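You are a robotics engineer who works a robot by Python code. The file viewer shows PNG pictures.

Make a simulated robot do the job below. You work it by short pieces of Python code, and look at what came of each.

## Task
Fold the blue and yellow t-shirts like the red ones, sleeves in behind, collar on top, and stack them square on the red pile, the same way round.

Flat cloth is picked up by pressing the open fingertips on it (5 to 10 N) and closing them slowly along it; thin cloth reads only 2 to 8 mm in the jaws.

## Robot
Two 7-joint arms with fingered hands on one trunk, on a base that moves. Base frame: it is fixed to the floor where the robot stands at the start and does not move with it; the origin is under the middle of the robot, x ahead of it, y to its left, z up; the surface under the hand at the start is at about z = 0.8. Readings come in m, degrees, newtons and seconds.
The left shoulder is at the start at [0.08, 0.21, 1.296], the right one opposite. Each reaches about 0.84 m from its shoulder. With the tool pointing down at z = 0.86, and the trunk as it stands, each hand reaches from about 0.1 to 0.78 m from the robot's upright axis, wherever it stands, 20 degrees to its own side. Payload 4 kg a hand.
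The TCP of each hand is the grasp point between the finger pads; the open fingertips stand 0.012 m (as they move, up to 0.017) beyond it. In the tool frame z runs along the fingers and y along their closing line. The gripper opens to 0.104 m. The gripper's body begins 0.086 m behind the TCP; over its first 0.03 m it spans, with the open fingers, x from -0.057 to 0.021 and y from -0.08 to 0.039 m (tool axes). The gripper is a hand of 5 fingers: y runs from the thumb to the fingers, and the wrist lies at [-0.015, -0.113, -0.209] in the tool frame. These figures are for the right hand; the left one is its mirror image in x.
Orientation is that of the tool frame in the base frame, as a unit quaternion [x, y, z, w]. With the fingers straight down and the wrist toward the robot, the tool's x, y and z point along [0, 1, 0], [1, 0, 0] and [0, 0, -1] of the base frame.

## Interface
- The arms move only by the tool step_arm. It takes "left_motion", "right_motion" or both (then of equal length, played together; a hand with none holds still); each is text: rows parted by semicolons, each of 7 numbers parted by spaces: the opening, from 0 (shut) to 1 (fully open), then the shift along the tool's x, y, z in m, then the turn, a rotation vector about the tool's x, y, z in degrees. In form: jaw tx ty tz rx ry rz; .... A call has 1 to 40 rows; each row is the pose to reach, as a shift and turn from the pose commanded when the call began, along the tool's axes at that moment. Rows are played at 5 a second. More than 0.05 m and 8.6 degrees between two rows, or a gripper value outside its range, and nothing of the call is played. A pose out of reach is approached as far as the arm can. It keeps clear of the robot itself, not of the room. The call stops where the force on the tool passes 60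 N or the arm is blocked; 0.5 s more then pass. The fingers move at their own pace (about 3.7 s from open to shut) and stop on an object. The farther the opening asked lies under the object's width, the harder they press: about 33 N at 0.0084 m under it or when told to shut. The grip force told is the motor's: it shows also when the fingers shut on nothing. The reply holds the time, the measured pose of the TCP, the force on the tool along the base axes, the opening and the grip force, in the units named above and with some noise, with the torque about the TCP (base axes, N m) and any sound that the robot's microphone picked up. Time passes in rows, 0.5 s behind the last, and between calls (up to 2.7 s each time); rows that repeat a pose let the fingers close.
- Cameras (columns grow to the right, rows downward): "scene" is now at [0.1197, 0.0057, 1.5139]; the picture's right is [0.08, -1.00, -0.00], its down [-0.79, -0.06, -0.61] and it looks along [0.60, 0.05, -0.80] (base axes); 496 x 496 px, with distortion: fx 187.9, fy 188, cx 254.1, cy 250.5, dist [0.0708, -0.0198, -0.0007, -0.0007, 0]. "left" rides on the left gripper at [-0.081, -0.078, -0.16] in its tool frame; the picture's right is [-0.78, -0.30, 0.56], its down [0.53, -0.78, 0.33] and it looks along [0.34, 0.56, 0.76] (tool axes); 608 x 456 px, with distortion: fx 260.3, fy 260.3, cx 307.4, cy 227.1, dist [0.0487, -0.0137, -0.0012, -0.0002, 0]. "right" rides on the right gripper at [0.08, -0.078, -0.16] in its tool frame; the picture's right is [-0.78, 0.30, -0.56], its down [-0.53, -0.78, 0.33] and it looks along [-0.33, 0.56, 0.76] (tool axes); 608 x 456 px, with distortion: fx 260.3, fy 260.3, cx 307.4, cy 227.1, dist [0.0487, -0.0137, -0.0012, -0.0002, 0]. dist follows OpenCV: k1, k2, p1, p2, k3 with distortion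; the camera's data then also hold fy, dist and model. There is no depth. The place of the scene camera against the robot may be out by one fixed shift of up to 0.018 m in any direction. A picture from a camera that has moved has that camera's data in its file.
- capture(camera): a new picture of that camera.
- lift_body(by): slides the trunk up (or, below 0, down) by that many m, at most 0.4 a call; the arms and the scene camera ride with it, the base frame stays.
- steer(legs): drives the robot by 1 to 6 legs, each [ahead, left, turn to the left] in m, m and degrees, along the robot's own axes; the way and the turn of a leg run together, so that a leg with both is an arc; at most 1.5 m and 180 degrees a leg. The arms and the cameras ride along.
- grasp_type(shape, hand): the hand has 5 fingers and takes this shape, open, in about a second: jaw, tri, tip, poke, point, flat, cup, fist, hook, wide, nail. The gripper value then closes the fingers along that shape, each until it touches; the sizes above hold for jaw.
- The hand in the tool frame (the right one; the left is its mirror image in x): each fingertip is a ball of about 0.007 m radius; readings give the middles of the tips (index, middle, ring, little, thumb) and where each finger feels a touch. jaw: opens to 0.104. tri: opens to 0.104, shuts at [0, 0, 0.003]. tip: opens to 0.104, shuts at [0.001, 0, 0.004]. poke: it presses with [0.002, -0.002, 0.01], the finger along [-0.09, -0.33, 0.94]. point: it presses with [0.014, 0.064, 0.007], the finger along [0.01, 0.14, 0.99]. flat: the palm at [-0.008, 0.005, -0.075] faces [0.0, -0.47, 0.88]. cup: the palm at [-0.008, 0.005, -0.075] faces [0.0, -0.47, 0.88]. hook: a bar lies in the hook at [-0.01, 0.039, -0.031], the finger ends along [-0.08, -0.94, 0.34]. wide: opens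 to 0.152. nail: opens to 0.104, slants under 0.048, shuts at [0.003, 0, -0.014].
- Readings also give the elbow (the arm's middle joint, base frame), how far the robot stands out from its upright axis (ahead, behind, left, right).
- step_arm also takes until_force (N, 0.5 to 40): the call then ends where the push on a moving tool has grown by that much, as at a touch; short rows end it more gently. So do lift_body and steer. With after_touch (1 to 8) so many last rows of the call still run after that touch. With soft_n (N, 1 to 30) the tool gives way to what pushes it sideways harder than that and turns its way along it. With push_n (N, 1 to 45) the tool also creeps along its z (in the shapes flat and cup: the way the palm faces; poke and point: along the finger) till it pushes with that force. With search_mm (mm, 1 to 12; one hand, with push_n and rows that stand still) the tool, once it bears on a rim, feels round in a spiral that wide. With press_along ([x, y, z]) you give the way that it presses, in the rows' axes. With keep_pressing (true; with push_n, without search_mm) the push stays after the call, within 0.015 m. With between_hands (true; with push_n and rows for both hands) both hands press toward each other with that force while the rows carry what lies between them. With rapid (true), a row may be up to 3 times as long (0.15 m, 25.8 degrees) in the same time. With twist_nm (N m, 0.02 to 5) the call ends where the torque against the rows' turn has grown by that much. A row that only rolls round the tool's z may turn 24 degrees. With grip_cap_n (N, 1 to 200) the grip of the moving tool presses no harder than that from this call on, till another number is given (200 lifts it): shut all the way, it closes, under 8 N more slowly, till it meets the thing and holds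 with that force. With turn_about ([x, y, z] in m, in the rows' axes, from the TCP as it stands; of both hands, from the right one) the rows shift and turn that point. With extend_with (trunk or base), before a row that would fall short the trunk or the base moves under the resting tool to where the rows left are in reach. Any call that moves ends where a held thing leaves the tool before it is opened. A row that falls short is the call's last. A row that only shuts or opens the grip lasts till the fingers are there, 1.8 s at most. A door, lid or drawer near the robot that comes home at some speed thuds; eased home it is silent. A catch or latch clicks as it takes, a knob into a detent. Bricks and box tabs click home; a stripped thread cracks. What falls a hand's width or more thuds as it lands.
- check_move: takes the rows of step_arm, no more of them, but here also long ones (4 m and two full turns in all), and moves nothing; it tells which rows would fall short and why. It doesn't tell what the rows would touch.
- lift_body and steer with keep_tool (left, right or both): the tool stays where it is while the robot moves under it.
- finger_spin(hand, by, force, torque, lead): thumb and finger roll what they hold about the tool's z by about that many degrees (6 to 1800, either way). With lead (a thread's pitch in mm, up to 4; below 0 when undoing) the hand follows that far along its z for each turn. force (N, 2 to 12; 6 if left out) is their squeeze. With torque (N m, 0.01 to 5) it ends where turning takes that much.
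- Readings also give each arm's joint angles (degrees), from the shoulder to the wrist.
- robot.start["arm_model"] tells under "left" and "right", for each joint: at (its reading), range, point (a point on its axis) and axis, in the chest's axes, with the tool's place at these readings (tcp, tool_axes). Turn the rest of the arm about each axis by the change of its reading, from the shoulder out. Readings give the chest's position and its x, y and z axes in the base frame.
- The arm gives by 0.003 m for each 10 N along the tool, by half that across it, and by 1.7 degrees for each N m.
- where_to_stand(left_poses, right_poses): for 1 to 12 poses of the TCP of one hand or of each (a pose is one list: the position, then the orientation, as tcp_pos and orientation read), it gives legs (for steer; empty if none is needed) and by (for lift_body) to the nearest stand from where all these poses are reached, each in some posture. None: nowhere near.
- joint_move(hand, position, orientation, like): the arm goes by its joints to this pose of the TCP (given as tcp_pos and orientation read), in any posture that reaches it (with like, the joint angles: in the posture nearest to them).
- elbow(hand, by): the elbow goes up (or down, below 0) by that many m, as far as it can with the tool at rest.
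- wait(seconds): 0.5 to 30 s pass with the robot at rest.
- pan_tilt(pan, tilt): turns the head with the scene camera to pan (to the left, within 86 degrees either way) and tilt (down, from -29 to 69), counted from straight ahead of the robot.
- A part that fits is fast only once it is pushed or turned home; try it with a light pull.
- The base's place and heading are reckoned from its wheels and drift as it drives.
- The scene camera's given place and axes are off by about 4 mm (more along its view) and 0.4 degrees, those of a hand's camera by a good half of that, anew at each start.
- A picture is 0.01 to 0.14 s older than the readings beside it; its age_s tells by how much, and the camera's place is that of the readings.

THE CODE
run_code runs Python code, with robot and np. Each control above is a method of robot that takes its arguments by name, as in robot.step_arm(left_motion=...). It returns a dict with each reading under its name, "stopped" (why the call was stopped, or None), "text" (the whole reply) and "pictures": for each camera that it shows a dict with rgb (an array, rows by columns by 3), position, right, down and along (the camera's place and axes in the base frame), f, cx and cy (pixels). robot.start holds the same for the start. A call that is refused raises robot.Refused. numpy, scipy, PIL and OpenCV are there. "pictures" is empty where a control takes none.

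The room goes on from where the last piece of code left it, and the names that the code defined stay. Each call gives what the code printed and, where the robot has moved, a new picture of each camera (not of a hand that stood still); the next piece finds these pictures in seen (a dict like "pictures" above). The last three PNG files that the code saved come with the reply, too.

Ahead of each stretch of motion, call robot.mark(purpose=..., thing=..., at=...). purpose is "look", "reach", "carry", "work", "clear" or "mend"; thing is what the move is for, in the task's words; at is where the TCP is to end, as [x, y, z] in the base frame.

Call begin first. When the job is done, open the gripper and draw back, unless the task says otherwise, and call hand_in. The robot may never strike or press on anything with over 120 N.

Request:
begin()

```text
The code runs in /workdir/runs/start0.
t: 0.0
left_tcp_pos: [0.4748, 0.1679, 1.1038]
left_orientation: [0.707, 0.707, -0.001, -0.001]
left_force: [0.0, 0.0, 0.0]
left_wrist_torque: [0.0, 0.0, 0.0]
left_opening: 0.1036
left_finger_force: 0.0
left_shape: jaw
left_fingertips: [[-0.0062, 0.058, 0.0034], [0.011, 0.0591, 0.004], [0.028, 0.0604, 0.0001], [0.043, 0.0567, -0.0185], [-0.0002, -0.0592, 0.002]]
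left_joint angles: [-55.1, 59.6, 63.2, 116.8, -43.4, -97.4, -37.8]
left_elbow: [0.211, -0.009, 1.136]
right_tcp_pos: [0.5174, -0.2883, 1.0404]
right_orientation: [0.706, 0.708, 0.0, -0.001]
right_force: [0.0, 0.0, 0.0]
right_wrist_torque: [0.0, 0.0, 0.0]
right_opening: 0.1036
right_finger_force: 0.1
right_shape: jaw
right_fingertips: [[0.0063, 0.0572, 0.0034], [-0.0107, 0.0589, 0.0044], [-0.0275, 0.0589, -0.0002], [-0.0432, 0.0571, -0.0189], [0.0005, -0.059, 0.0023]]
right_joint angles: [11.4, 30.5, 6.0, 104.1, 7.7, -98.8, -14.1]
right_elbow: [0.213, -0.235, 1.027]
trunk travel left (down, up): [-0.671, 0.169]
robot x, y, heading: [-0.0005, -0.0017, 0.2]
stands out: [0.59, 0.27, 0.3, 0.35]
chest position: [0.0032, -0.001, 1.2956]
chest axes: [[1.0, 0.0, -0.0025], [0.0, 1.0, 0.0007], [0.0025, -0.0007, 1.0]]
head pan, tilt: [4.5, 52.5]
at 0 s; pictures: scene, right, left
```

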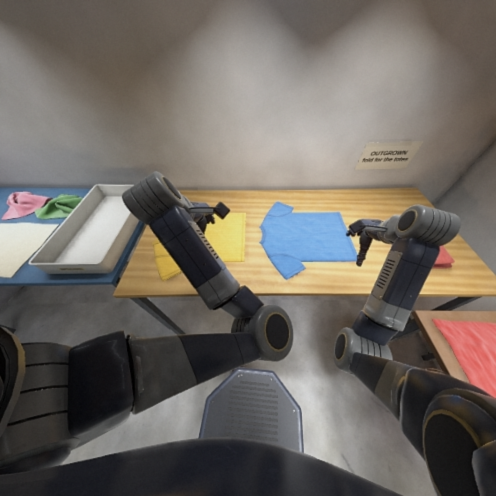

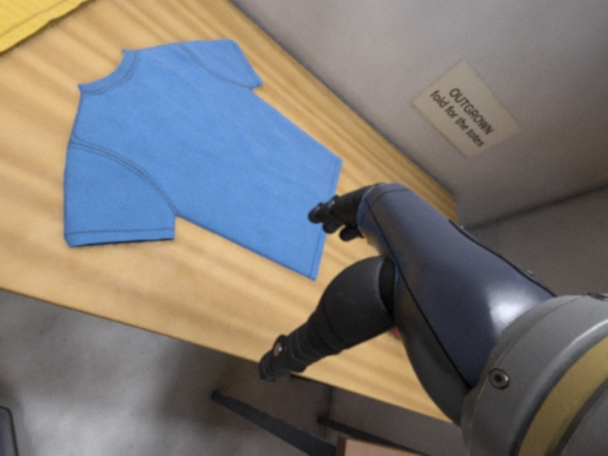

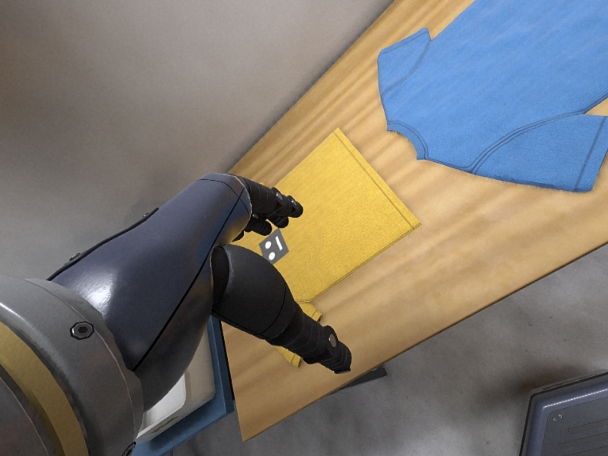

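```python
from PIL import Image
import cv2, os
print(os.getcwd())
st=robot.start
print([k for k in st.keys()])
for k,v in st['pictures'].items():
    print(k,{a:(b if a!='rgb' else b.shape) for a,b in v.items()})
def save(p,name,s=2,box=None):
    im=Image.fromarray(p['rgb'] if isinstance(p,dict) else p)
    if box: im=im.crop(box)
    im=im.resize((int(im.width*s),int(im.height*s)),Image.LANCZOS)
    im.save(name)
save(st['pictures']['scene'],'s0.png',4,(100,150,496,350))
print(st['arm_model'])
```

```text
/workdir/runs/start0
['stopped', 'text', 't', 'left_tcp_pos', 'left_orientation', 'left_force', 'left_wrist_torque', 'left_opening', 'left_finger_force', 'left_shape', 'left_fingertips', 'left_joint angles', 'left_elbow', 'right_tcp_pos', 'right_orientation', 'right_force', 'right_wrist_torque', 'right_opening', 'right_finger_force', 'right_shape', 'right_fingertips', 'right_joint angles', 'right_elbow', 'trunk travel left (down, up)', 'robot x, y, heading', 'stands out', 'chest position', 'chest axes', 'head pan, tilt', 'pictures', 'arm_model']
scene {'position': array([0.1197, 0.0057, 1.5139]), 'right': array([ 7.930e-02, -9.969e-01, -9.000e-04]), 'down': array([-0.7926, -0.0625, -0.6065]), 'along': array([ 0.6045,  0.0488, -0.7951]), 'f': 187.9, 'cx': 254.1, 'cy': 250.5, 'fy': 188.0, 'dist': array([ 0.0708, -0.0198, -0.0007, -0.0007,  0.    ]), 'model': 'radial', 'age_s': 0.133, 'rgb': (496, 496, 3)}
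right {'position': array([ 0.4395, -0.2086,  1.2001]), 'right': array([ 0.2983, -0.7765,  0.5549]), 'down': array([-0.7757, -0.5361, -0.333 ]), 'along': array([ 0.5561, -0.3311, -0.7623]), 'f': 260.3, 'cx': 307.4, 'cy': 227.1, 'fy': 260.3, 'dist': array([ 0.0487, -0.0137, -0.0012, -0.0002,  0.    ]), 'model': 'radial', 'age_s': 0.108, 'rgb': (456, 608, 3)}
left {'position': array([0.3975, 0.0872, 1.2632]), 'right': array([-0.2961, -0.7756, -0.5576]), 'down': array([-0.7769,  0.5351, -0.3317]), 'along': array([ 0.5556,  0.335 , -0.7609]), 'f': 260.3, 'cx': 307.4, 'cy': 227.1, 'fy': 260.3, 'dist': array([ 0.0487, -0.0137, -0.0012, -0.0002,  0.    ]), 'model': 'radial', 'age_s': 0.124, 'rgb': (456, 608, 3)}
{'left': {'at': [-55.06, 59.57, 63.22, 116.81, -43.38, -97.42, -37.81], 'range': [[-107.0, 107.0], [-66.0, 124.0], [-147.0, 147.0], [2.0, 147.0], [-164.0, 164.0], [-115.0, 115.0], [-172.0, 172.0]], 'point': [[0.0766, 0.211, 0.0701], [0.0768, 0.211, 0.0001], [0.1214, 0.1473, -0.0453], [0.2081, -0.0077, -0.1591], [0.2439, 0.0604, -0.0983], [0.3552, 0.1846, 0.0192], [0.3975, 0.1846, -0.0366]], 'axis': [[-0.0025, 0.0007, 1.0], [-0.8197, -0.5727, -0.0016], [-0.4951, 0.7072, 0.5048], [-0.1123, -0.6282, 0.7699], [-0.5457, -0.6086, -0.5761], [0.4888, -0.7896, 0.3711], [-0.6045, 0.0002, 0.7966]], 'slides': [False, False, False, False, False, False, False], 'tcp': [0.4694, 0.1695, -0.1896], 'tool_axes': [[-0.0005, 1.0, -0.0006], [1.0, 0.0005, 0.0033], [0.0033, -0.0006, -1.0]]}, 'right': {'at': [11.4, 30.49, 5.99, 104.09, 7.66, -98.82, -14.08], 'range': [[-107.0, 107.0], [-66.0, 124.0], [-147.0, 147.0], [2.0, 147.0], [-164.0, 164.0], [-115.0, 115.0], [-172.0, 172.0]], 'point': [[0.0766, -0.209, 0.0704], [0.0768, -0.209, 0.0004], [0.1218, -0.2181, -0.077], [0.2103, -0.2339, -0.2678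], [0.2611, -0.2535, -0.1863], [0.3982, -0.3022, -0.0433], [0.4405, -0.3021, -0.0991]], 'axis': [[0.0025, -0.0007, -1.0], [-0.1977, -0.9803, 0.0002], [0.4995, -0.101, -0.8604], [-0.2847, -0.9572, -0.053], [0.672, -0.2386, 0.701], [-0.191, -0.9705, -0.1473], [0.604, 0.0021, -0.797]], 'slides': [False, False, False, False, False, False, False], 'tcp': [0.5122, -0.2868, -0.2522], 'tool_axes': [[-0.003, 1.0, 0.0003], [1.0, 0.003, 0.0027], [0.0027, 0.0003, -1.0]]}}
at 0 s; pictures: s0.png
```

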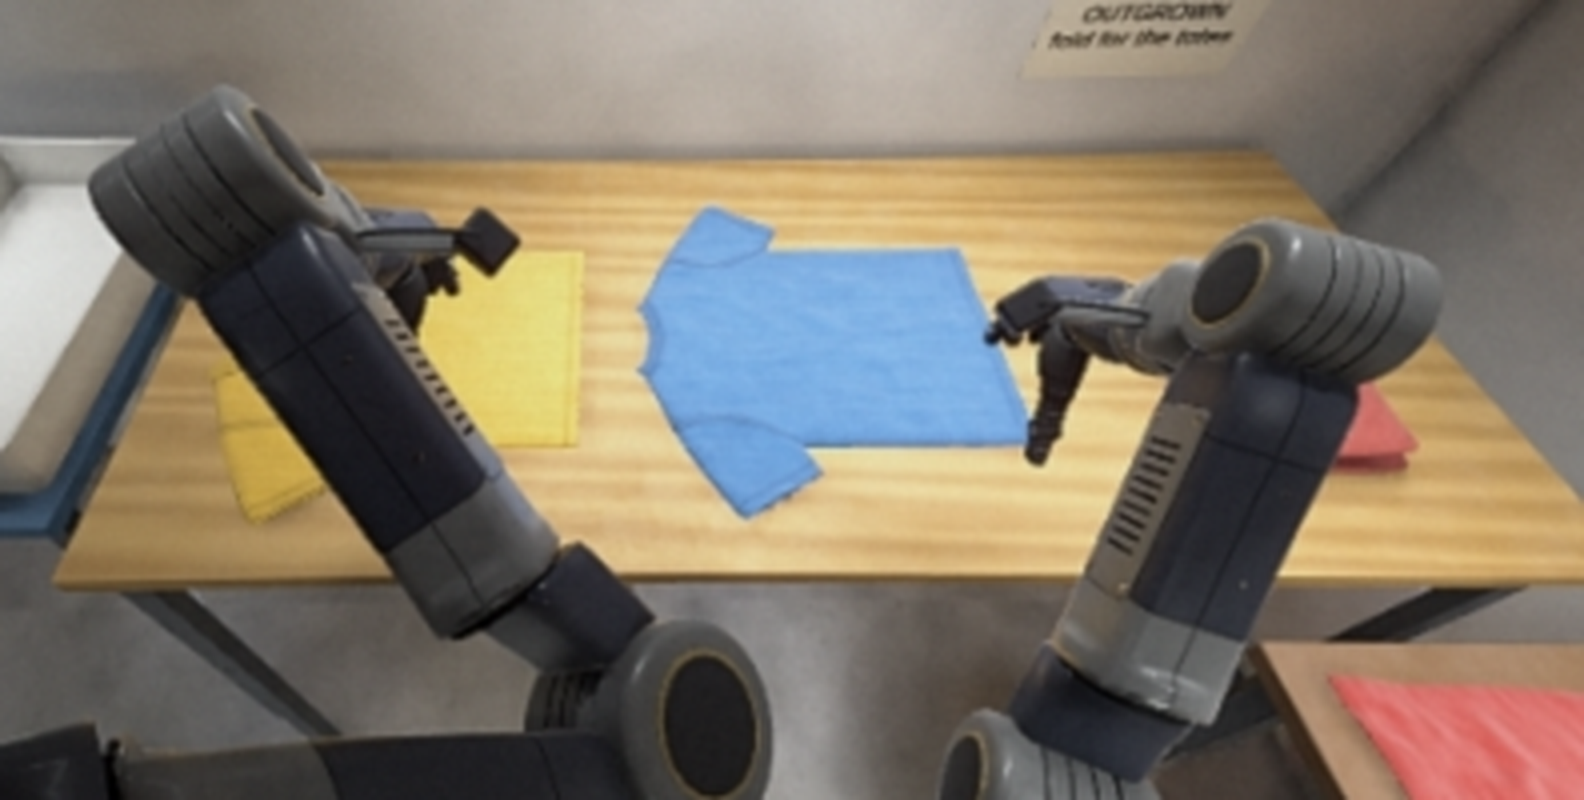

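```python
from scipy.spatial.transform import Rotation as Rot
def K(p): return np.array([[p['f'],0,p['cx']],[0,p.get('fy',p['f']),p['cy']],[0,0,1.]])
def Rm(p): return np.array([p['right'],p['down'],p['along']])
def ray(p,u,v):
    n=cv2.undistortPointsIter(np.array([[[u,v]]],float),K(p),np.array(p['dist'],float),None,None,(3,100,1e-9))[0,0]
    d=Rm(p).T@np.array([n[0],n[1],1.]); return d/np.linalg.norm(d)
def onz(p,u,v,z=0.8):
    d=ray(p,u,v); o=np.array(p['position']); return o+d*(z-o[2])/d[2]
def proj(p,P):
    P=np.atleast_2d(np.array(P,float)); c=(P-np.array(p['position']))@Rm(p).T
    x=c[:,0]/c[:,2]; y=c[:,1]/c[:,2]; k1,k2,p1,p2,k3=p['dist']; r2=x*x+y*y
    f=1+k1*r2+k2*r2*r2+k3*r2**3
    xd=x*f+2*p1*x*y+p2*(r2+2*x*x); yd=y*f+p1*(r2+2*y*y)+2*p2*x*y
    uv=np.stack([p['f']*xd+p['cx'],p.get('fy',p['f'])*yd+p['cy']],1)
    uv[(c[:,2]<=0.01)|(r2>3.6)]=-1e4
    return uv
def tri(obs):
    A=np.zeros((3,3)); b=np.zeros(3)
    for p,u,v in obs:
        d=ray(p,u,v); M=np.eye(3)-np.outer(d,d); A+=M; b+=M@np.array(p['position'])
    X=np.linalg.solve(A,b); return X,[np.round(proj(p,X)[0]-[u,v],1) for p,u,v in obs]
def top(p,name,xr=(0.35,1.05),yr=(-0.9,0.65),z=0.8,res=0.001,grid=0.05,pts=None):
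    xs=np.arange(xr[1],xr[0],-res); ys=np.arange(yr[1],yr[0],-res)
    X,Y=np.meshgrid(xs,ys,indexing='ij')
    uv=proj(p,np.stack([X.ravel(),Y.ravel(),np.full(X.size,z)],1)).astype(np.float32)
    im=cv2.remap(np.ascontiguousarray(p['rgb']),uv[:,0].reshape(X.shape),uv[:,1].reshape(X.shape),cv2.INTER_CUBIC)
    raw=im.copy()
    if grid:
        ov=im.copy()
        for g in np.arange(np.ceil(xr[0]/grid)*grid,xr[1],grid):
            r=int(round((xr[1]-g)/res)); cv2.line(ov,(0,r),(im.shape[1],r),(255,255,255),1)
        for g in np.arange(np.ceil(yr[0]/grid)*grid,yr[1],grid):
            c=int(round((yr[1]-g)/res)); cv2.line(ov,(c,0),(c,im.shape[0]),(255,255,255),1)
        im=cv2.addWeighted(ov,0.3,im,0.7,0)
        for g in np.arange(np.ceil(xr[0]/grid)*grid,xr[1],grid):
            r=int(round((xr[1]-g)/res)); cv2.putText(im,'%.2f'%g,(2,r-2),0,0.42,(0,0,0),2);cv2.putText(im,'%.2f'%g,(2,r-2),0,0.42,(0,255,0),1)
        for g in np.arange(np.ceil(yr[0]/grid)*grid,yr[1],grid):
            c=int(round((yr[1]-g)/res)); cv2.putText(im,'%.2f'%g,(c-18,12),0,0.42,(0,0,0),2);cv2.putText(im,'%.2f'%g,(c-18,12),0,0.42,(0,255,0),1)
    if pts is not None:
        for q in pts: cv2.circle(im,(int(round((yr[1]-q[1])/res)),int(round((xr[1]-q[0])/res))),3,(255,0,255),-1)
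    if name: Image.fromarray(im).save(name)
    return raw
P0=st['pictures']
top(P0['scene'],'a.png');top(P0['right'],'b.png');top(P0['left'],'c.png')
```

```text
at 0 s; pictures: a.png, b.png, c.png
```

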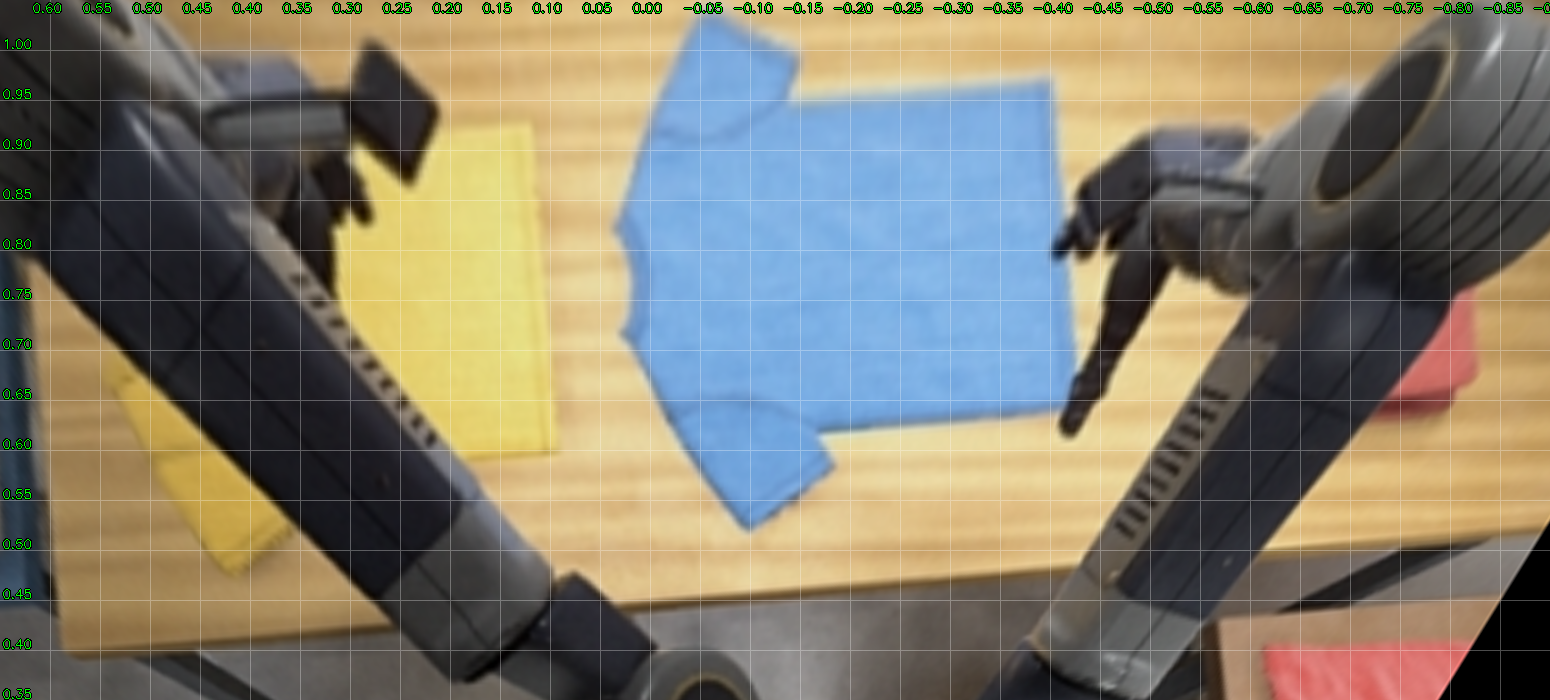

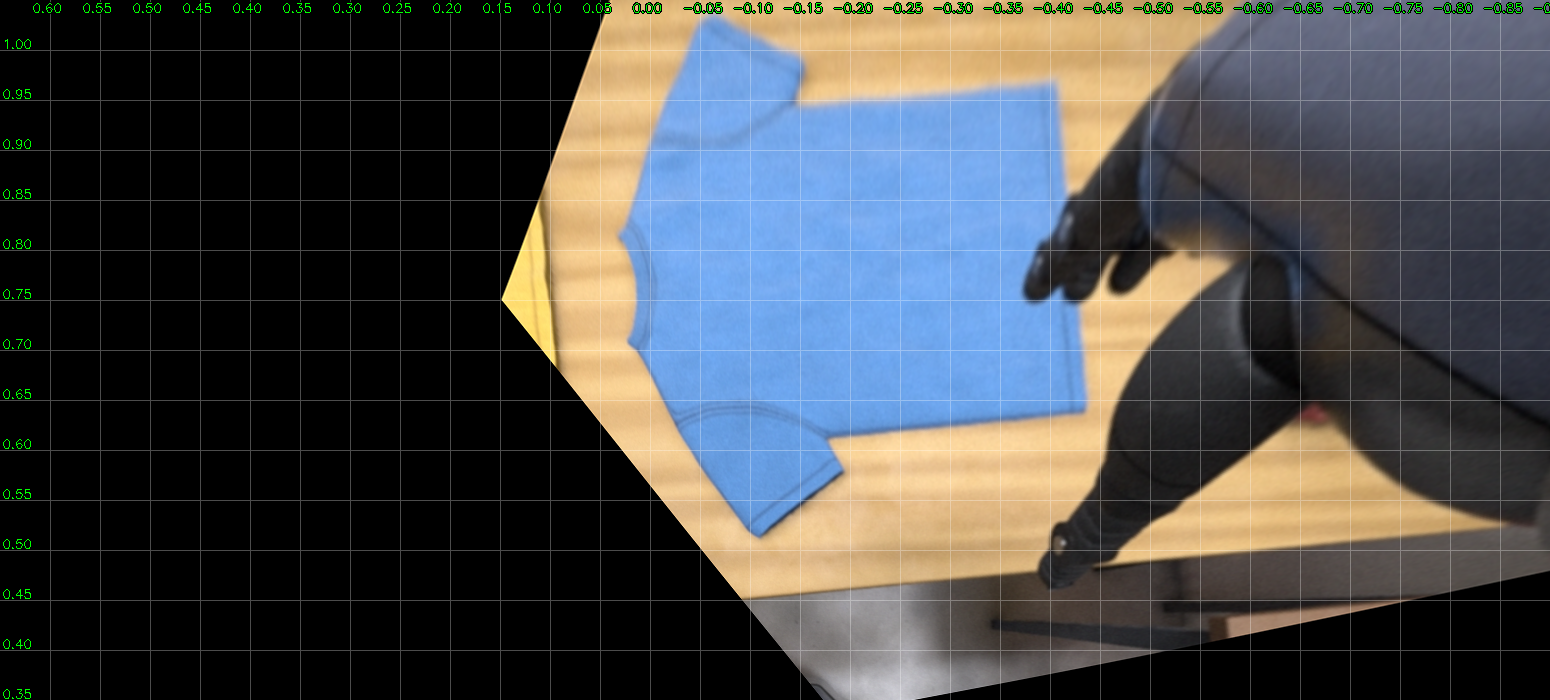

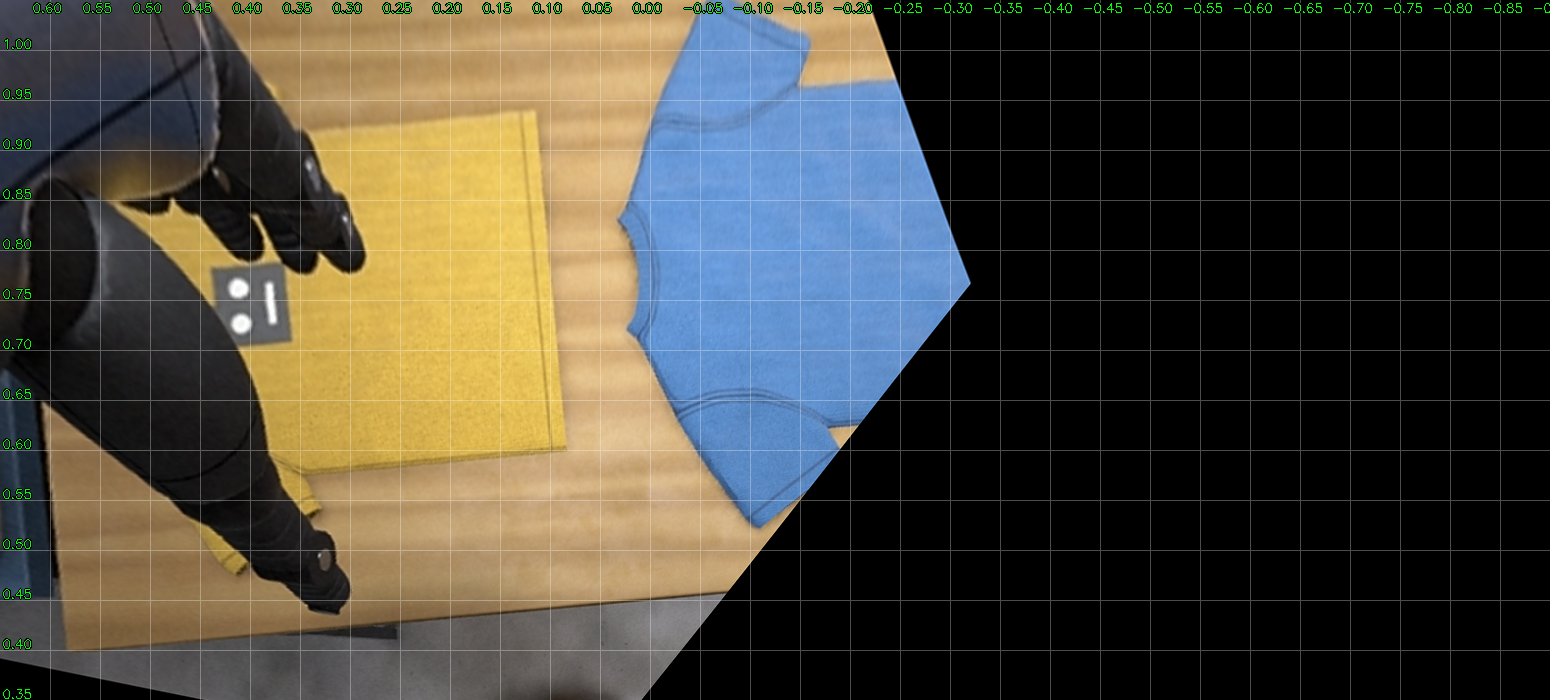

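```python
save(P0['right'],'a.png',4,(40,20,360,300))
save(P0['left'],'b.png',4,(220,0,608,380))
save(P0['scene'],'c.png',3)
# blue collar tips seen by the cameras
print(tri([(P0['right'],79,85),(P0['left'],417,159)]))
print(tri([(P0['right'],123,50),(P0['left'],387,130)]))
print(tri([(P0['right'],68,246),(P0['left'],591,191)]))
print(tri([(P0['right'],233,40),(P0['left'],380,54)]))
for z in (0.2,0.25,0.3,0.35): print(z,onz(P0['scene'],255,370,z),onz(P0['scene'],205,402,z),onz(P0['scene'],300,408,z))
```

```text
(array([0.71445167, 0.023068  , 0.80033222]), [array([ 1.9, -2.9]), array([1.5, 2. ])])
(array([0.81948784, 0.03230258, 0.80153751]), [array([ 1.9, -3.3]), array([1.6, 2.4])])
(array([ 0.51622377, -0.10756394,  0.80273109]), [array([ 2.2, -3.1]), array([3. , 2.1])])
(array([ 1.02983424, -0.05793884,  0.8079622 ]), [array([ 1.1, -1.7]), array([0.8, 1.7])])
0.2 [0.24576792 0.01135051 0.2       ] [0.0872028  0.26598647 0.2       ] [ 0.10285828 -0.23622689  0.2       ]
0.25 [0.24097045 0.01113548 0.25      ] [0.08843947 0.25608136 0.25      ] [ 0.10349918 -0.22702045  0.25      ]
0.3 [0.23617298 0.01092046 0.3       ] [0.08967614 0.24617625 0.3       ] [ 0.10414009 -0.217814    0.3       ]
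0.35 [0.23137551 0.01070543 0.35      ] [0.09091281 0.23627114 0.35      ] [ 0.10478099 -0.20860756  0.35      ]
at 0 s; pictures: a.png, b.png, c.png
```

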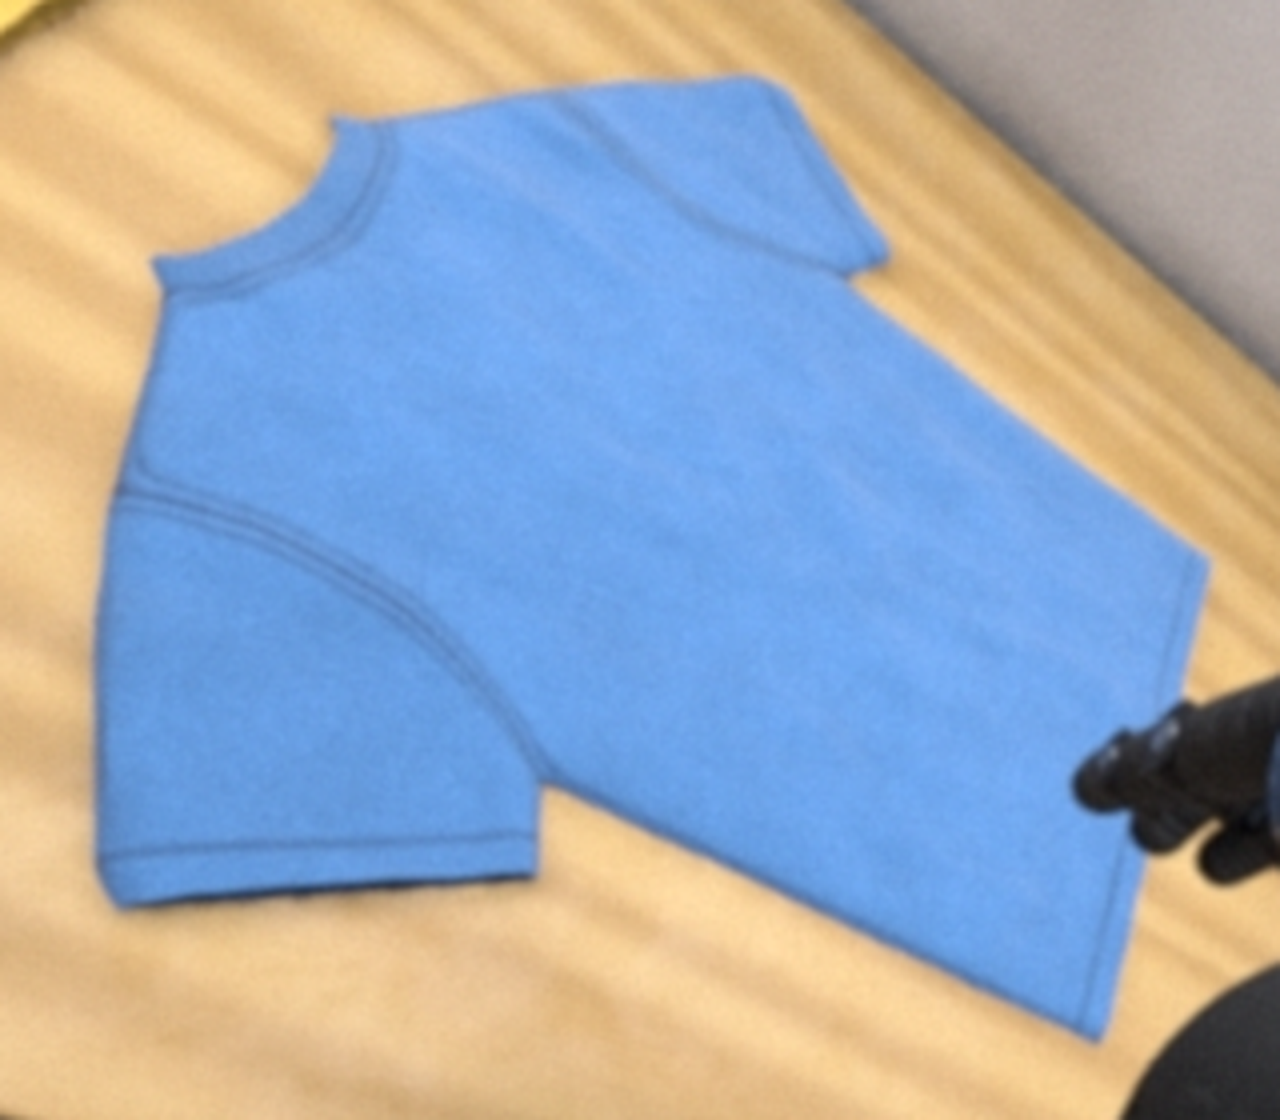

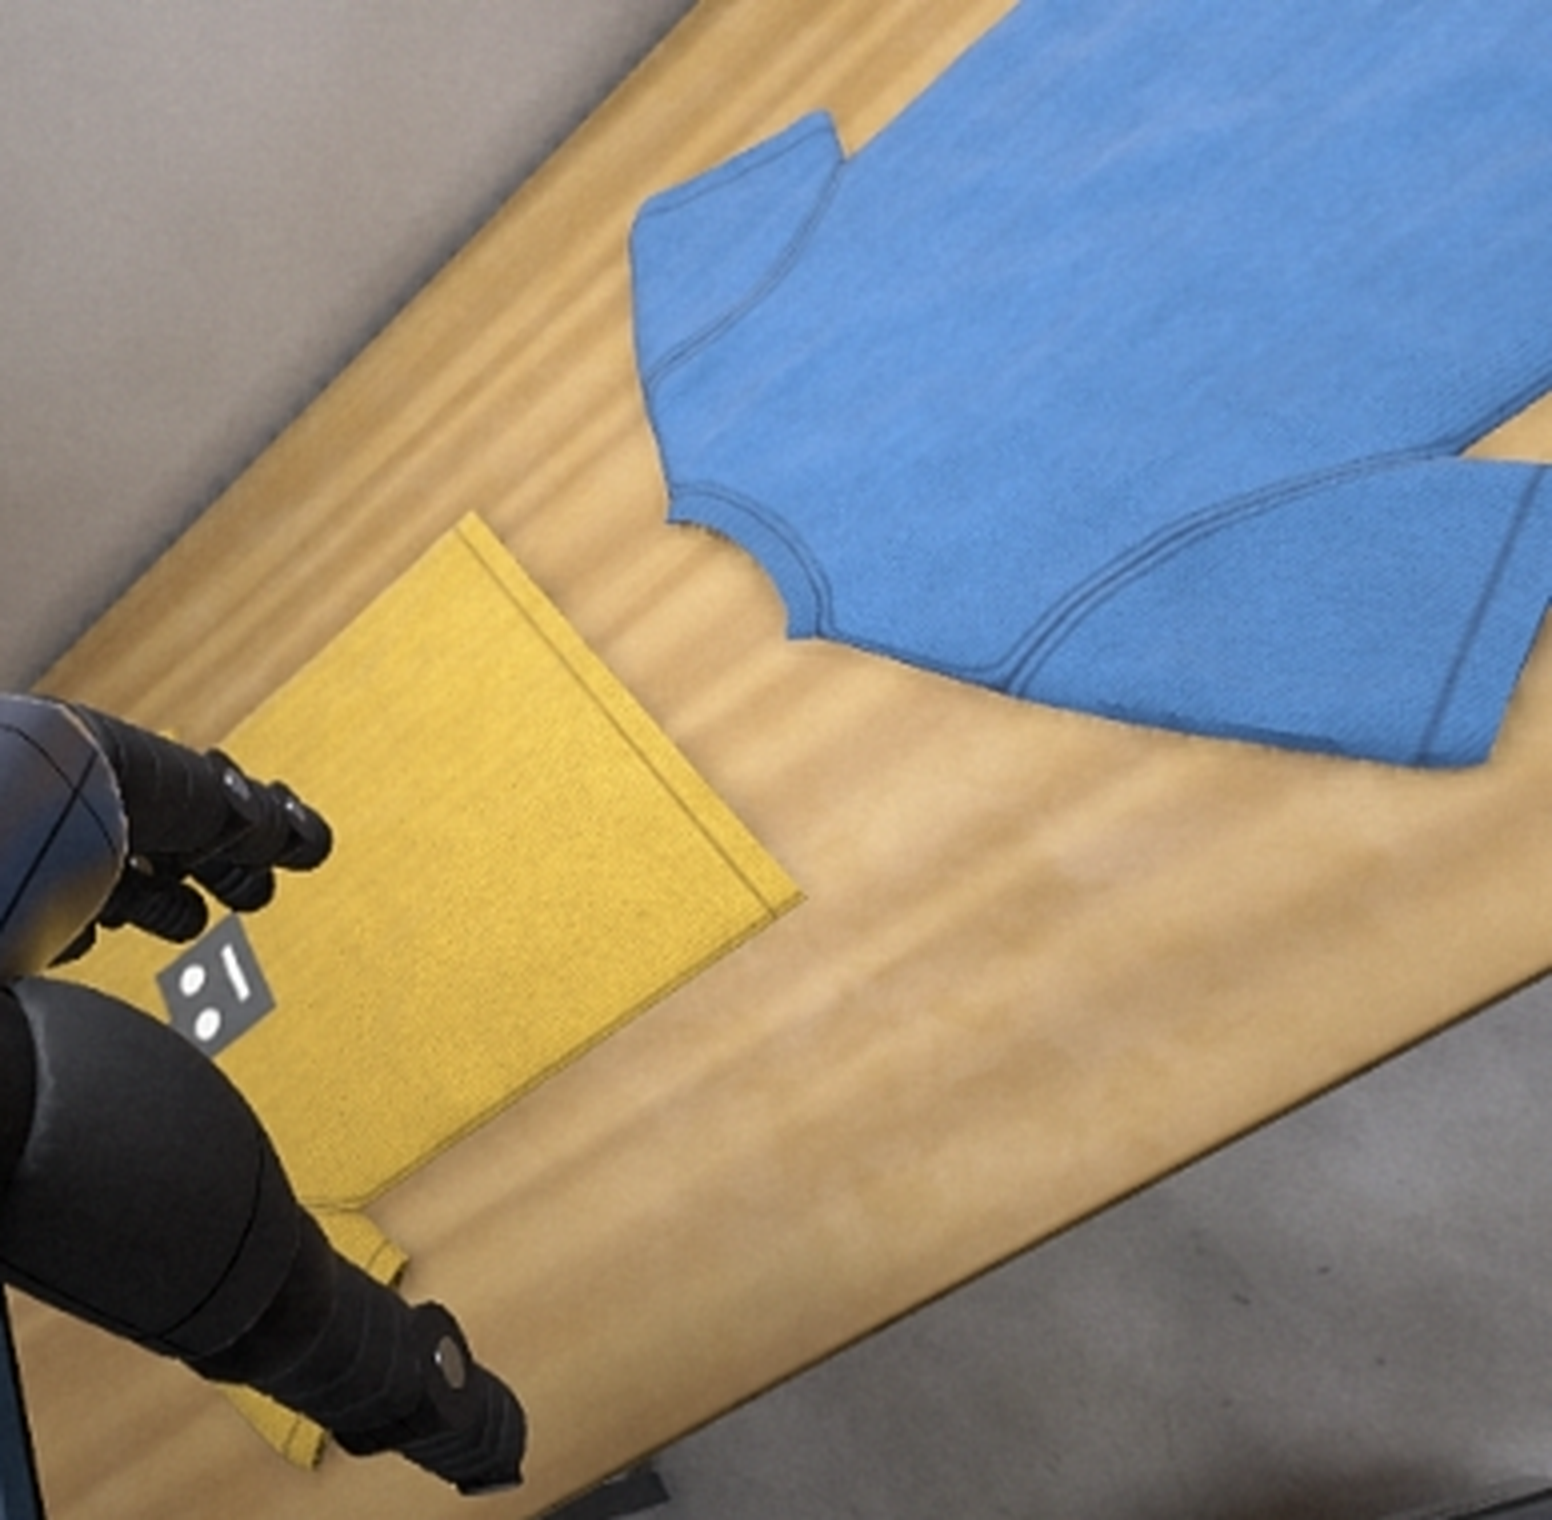

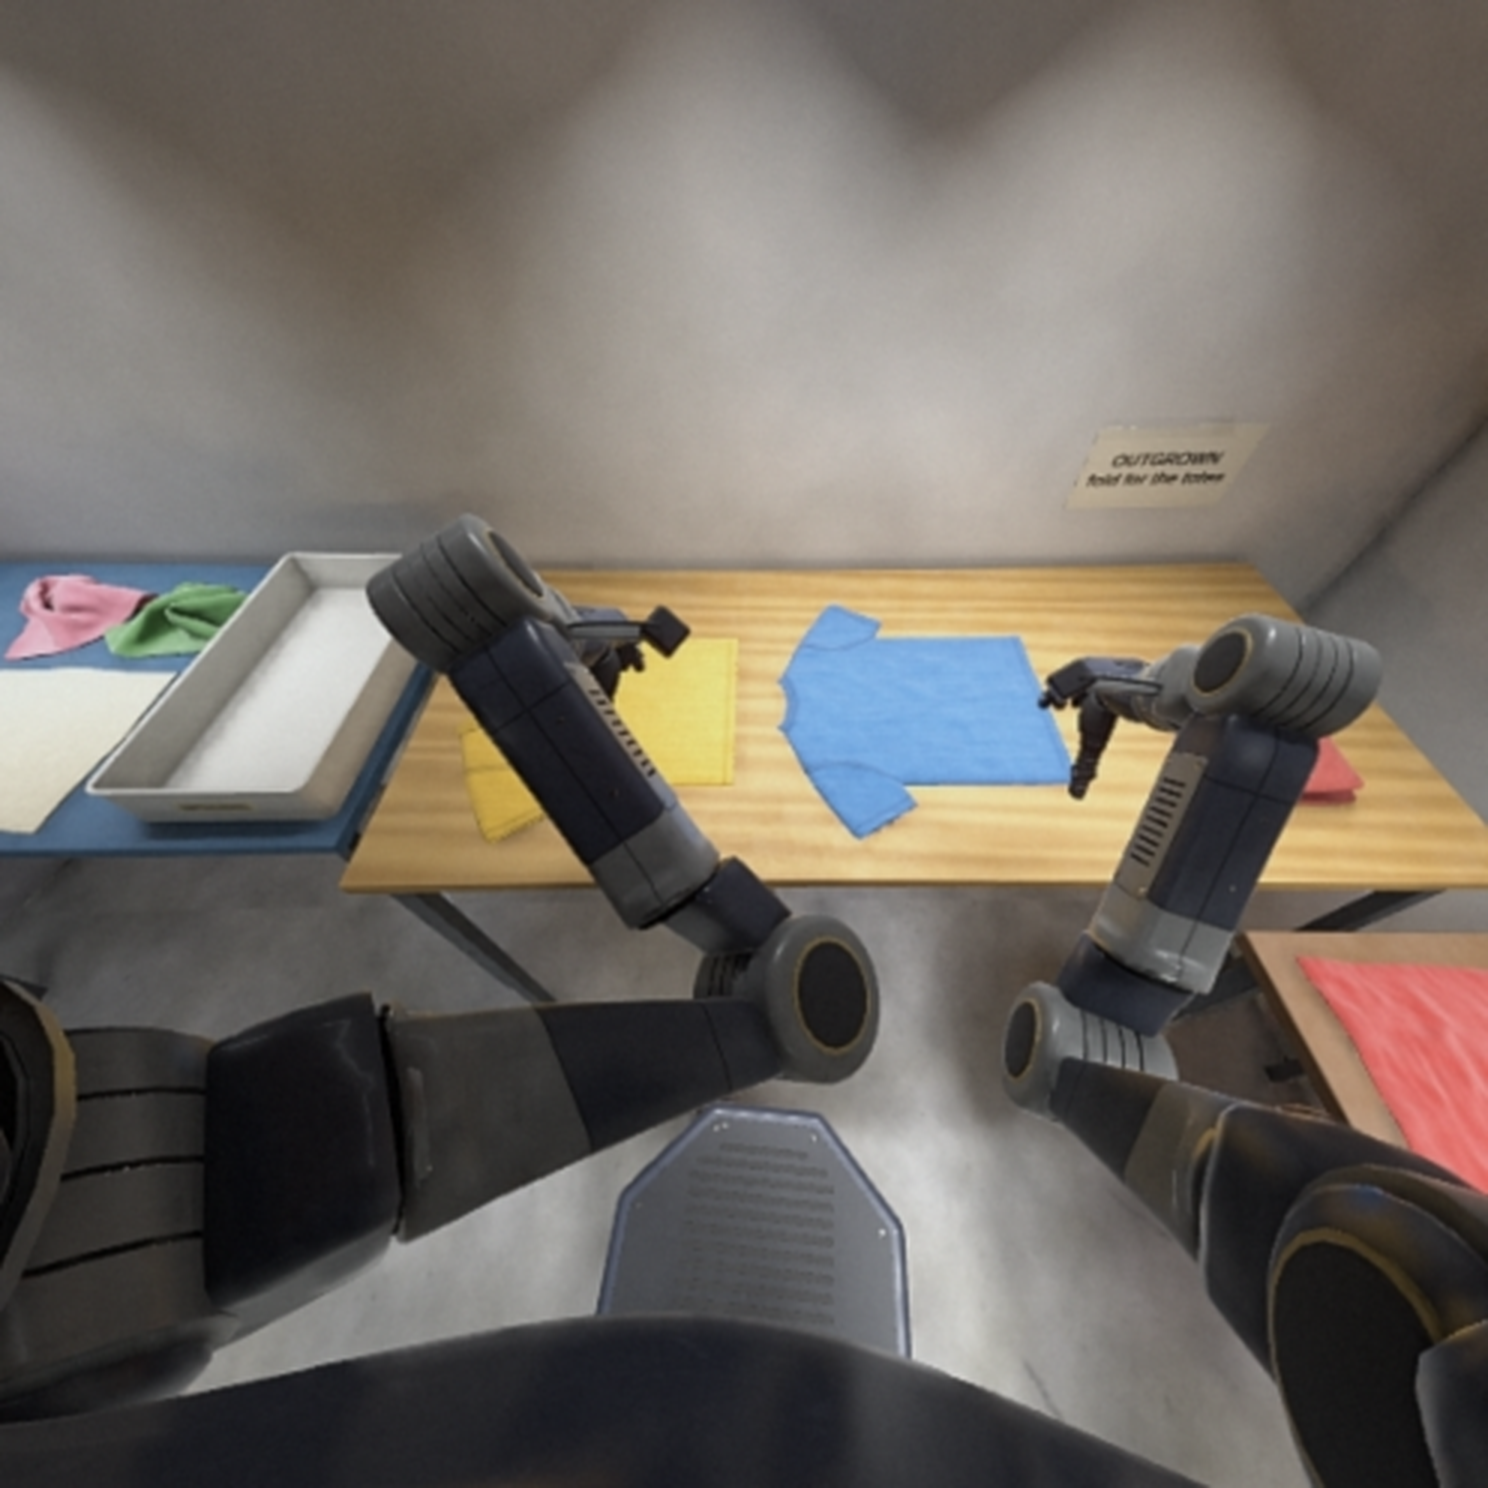

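```python
p=P0['scene']
print('side corner',tri([(p,414,311),(P0['right'],339,439)]))
for z in (0.7,0.75,0.8): print(z,onz(p,414,311,z),onz(p,447,372,z),onz(p,495,312,z))
print('table back',onz(p,190,190),onz(p,416,188),'front',onz(p,114,296),onz(p,495,294))
# kinematic model
AM=st['arm_model']
def fk(side,q):
    m=AM[side]; R=np.eye(3); t=np.zeros(3); pts=[]; axs=[]
    for i in range(7):
        a=np.array(m['axis'][i]); a=a/np.linalg.norm(a); pt=np.array(m['point'][i])
        pts.append(R@pt+t); axs.append(R@a)
        Ri=Rot.from_rotvec(a*np.radians(q[i]-m['at'][i])).as_matrix()
        t=t+R@(pt-Ri@pt); R=R@Ri
    return R@np.array(m['tcp'])+t, R@np.array(m['tool_axes']).T, np.array(pts), np.array(axs)
print(fk('right',st['right_joint angles'])[:3])
def Rdown(yaw):
    return Rot.from_euler('z',yaw,degrees=True).as_matrix()@np.array([[0,1,0],[1,0,0],[0,0,-1.]])
def quat(R): return list(Rot.from_matrix(R).as_quat())
L=[[1.0,-0.08,0.81]+quat(Rdown(5)),[0.55,-0.12,0.81]+quat(Rdown(5))]
R_=[[0.96,-0.39,0.81]+quat(Rdown(5)),[0.64,-0.42,0.81]+quat(Rdown(5))]
print(robot.where_to_stand(left_poses=L,right_poses=R_)['text'])
```

```text
side corner (array([ 0.42873659, -0.56686794,  0.79605642]), [array([-0.2,  0.1]), array([0.5, 0.1])])
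0.7 [ 0.47048225 -0.64466936  0.7       ] [ 0.25647428 -0.66276552  0.7       ] [ 0.49613733 -0.96800814  0.7       ]
0.75 [ 0.44893278 -0.60471547  0.75      ] [ 0.24807188 -0.62169994  0.75      ] [ 0.4730118  -0.90819071  0.75      ]
0.8 [ 0.42738331 -0.56476158  0.8       ] [ 0.23966948 -0.58063436  0.8       ] [ 0.44988627 -0.84837328  0.8       ]
table back [1.10180731 0.48368637 0.8       ] [ 1.21209391 -0.88922794  0.8       ] front [0.39541701 0.57899898 0.8       ] [ 0.52433482 -0.89463501  0.8       ]
(array([ 0.51232752, -0.28673238, -0.25200816]), array([[-3.55704683e-03,  9.99995476e-01,  3.56174435e-03],
       [ 9.99998098e-01,  3.55609586e-03,  4.96243656e-04],
       [ 4.91674786e-04,  3.56260282e-03, -9.99997224e-01]]), array([[ 7.66000000e-02, -2.09000000e-01,  7.04000000e-02],
       [ 7.68000000e-02, -2.09000000e-01,  4.00000000e-04],
       [ 1.21813242e-01, -2.18102669e-01, -7.69919859e-02],
       [ 2.10346876e-01, -2.33905905e-01, -2.67776114e-01],
       [ 2.61114753e-01, -2.53514243e-01, -1.86258105e-01],
       [ 3.98156118e-01, -3.02236510e-01, -4.32094949e-02],
       [ 4.40504122e-01, -3.02102102e-01, -9.89730001e-02]]))
legs: [[0.45, -0.15, 0.0]]
by: 0.0
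at 0 s; pictures: scene
```

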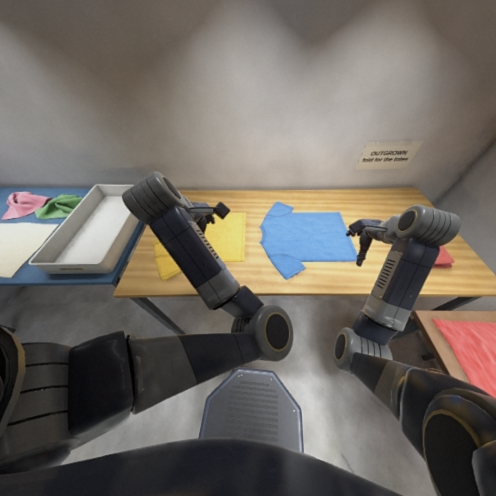

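```python
def brief(r):
    ks=['stopped','t','left_tcp_pos','left_orientation','left_force','left_opening','left_finger_force','left_elbow','left_joint angles','right_tcp_pos','right_orientation','right_force','right_opening','right_finger_force','right_elbow','right_joint angles','robot x, y, heading','chest position']
    for k in ks:
        if k in r: print(k,':',r[k])
robot.mark(purpose='reach',thing='blue t-shirt',at=[0.87,-0.43,1.04])
r=robot.steer(legs=[[0.32,-0.205,4.8]])
print(r['text'])
last=r
```

```text
t: 3.0
left_tcp_pos: [0.7934, 0.0182, 1.1037]
left_orientation: [0.674, 0.739, -0.001, -0.002]
left_force: [1.0, -1.2, 0.0]
left_wrist_torque: [0.21, 0.17, 0.0]
left_opening: 0.1036
left_finger_force: 0.1
left_shape: jaw
left_fingertips: [[-0.0062, 0.058, 0.0034], [0.011, 0.0591, 0.004], [0.028, 0.0604, 0.0001], [0.043, 0.0567, -0.0185], [-0.0002, -0.0592, 0.002]]
left_joint angles: [-55.0, 59.6, 63.2, 116.7, -43.5, -97.4, -37.8]
left_elbow: [0.546, -0.182, 1.136]
right_tcp_pos: [0.8773, -0.4322, 1.0405]
right_orientation: [0.673, 0.74, 0.0, -0.002]
right_force: [-0.2, 1.0, 1.2]
right_wrist_torque: [-0.17, 0.12, -0.12]
right_opening: 0.1036
right_finger_force: 0.0
right_shape: jaw
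right_fingertips: [[0.0063, 0.0572, 0.0034], [-0.0107, 0.0589, 0.0044], [-0.0275, 0.0589, -0.0002], [-0.0432, 0.0571, -0.0189], [0.0005, -0.059, 0.0023]]
right_joint angles: [11.4, 30.6, 6.0, 104.1, 7.7, -98.9, -14.0]
right_elbow: [0.569, -0.407, 1.027]
trunk travel left (down, up): [-0.671, 0.169]
robot x, y, heading: [0.3326, -0.1904, 4.9]
stands out: [0.59, 0.27, 0.3, 0.35]
chest position: [0.3391, -0.1931, 1.2956]
chest axes: [[0.9958, 0.0914, -0.0028], [-0.0914, 0.9958, 0.0008], [0.0029, -0.0005, 1.0]]
head pan, tilt: [4.5, 52.5]
at 3 s; pictures: scene, right, left
```

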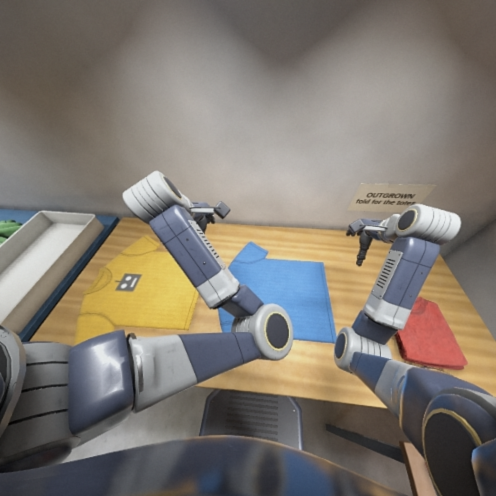

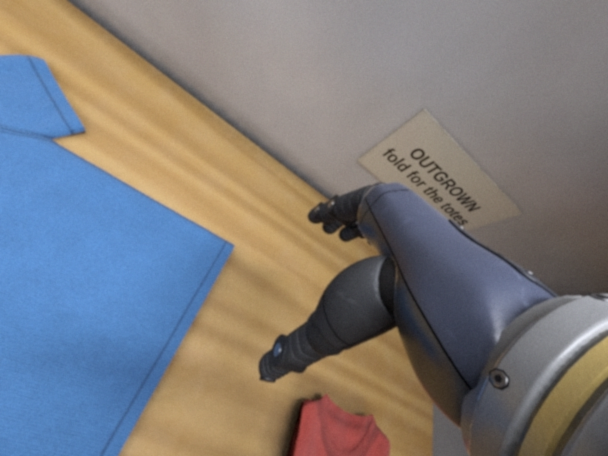

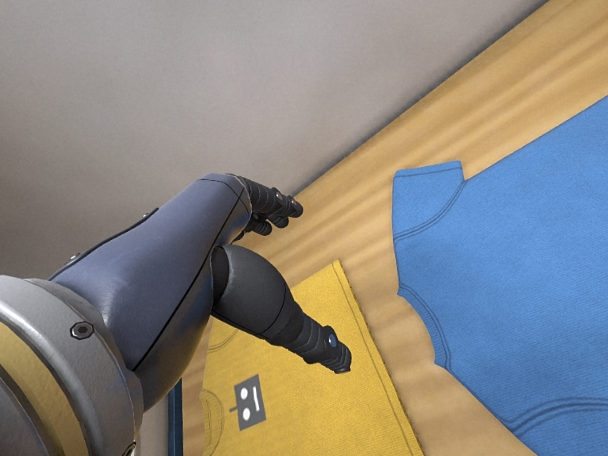

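```python
def cap(cam,n=6):
    ps=[robot.capture(camera=cam)['pictures'][cam] for _ in range(n)]
    p=dict(ps[-1]); p['rgb']=np.mean([q['rgb'].astype(float) for q in ps],0).round().astype(np.uint8); return p
P1={c:cap(c) for c in ('scene','left','right')}
save(P1['scene'],'a.png',8,(370,280,490,390))
save(P1['right'],'b.png',8,(270,380,420,456))
save(P1['scene'],'c.png',8,(65,225,215,345))
print(robot.capture(camera='scene')['text'])
```

```text
taken
at 3 s; pictures: a.png, b.png, c.png
```

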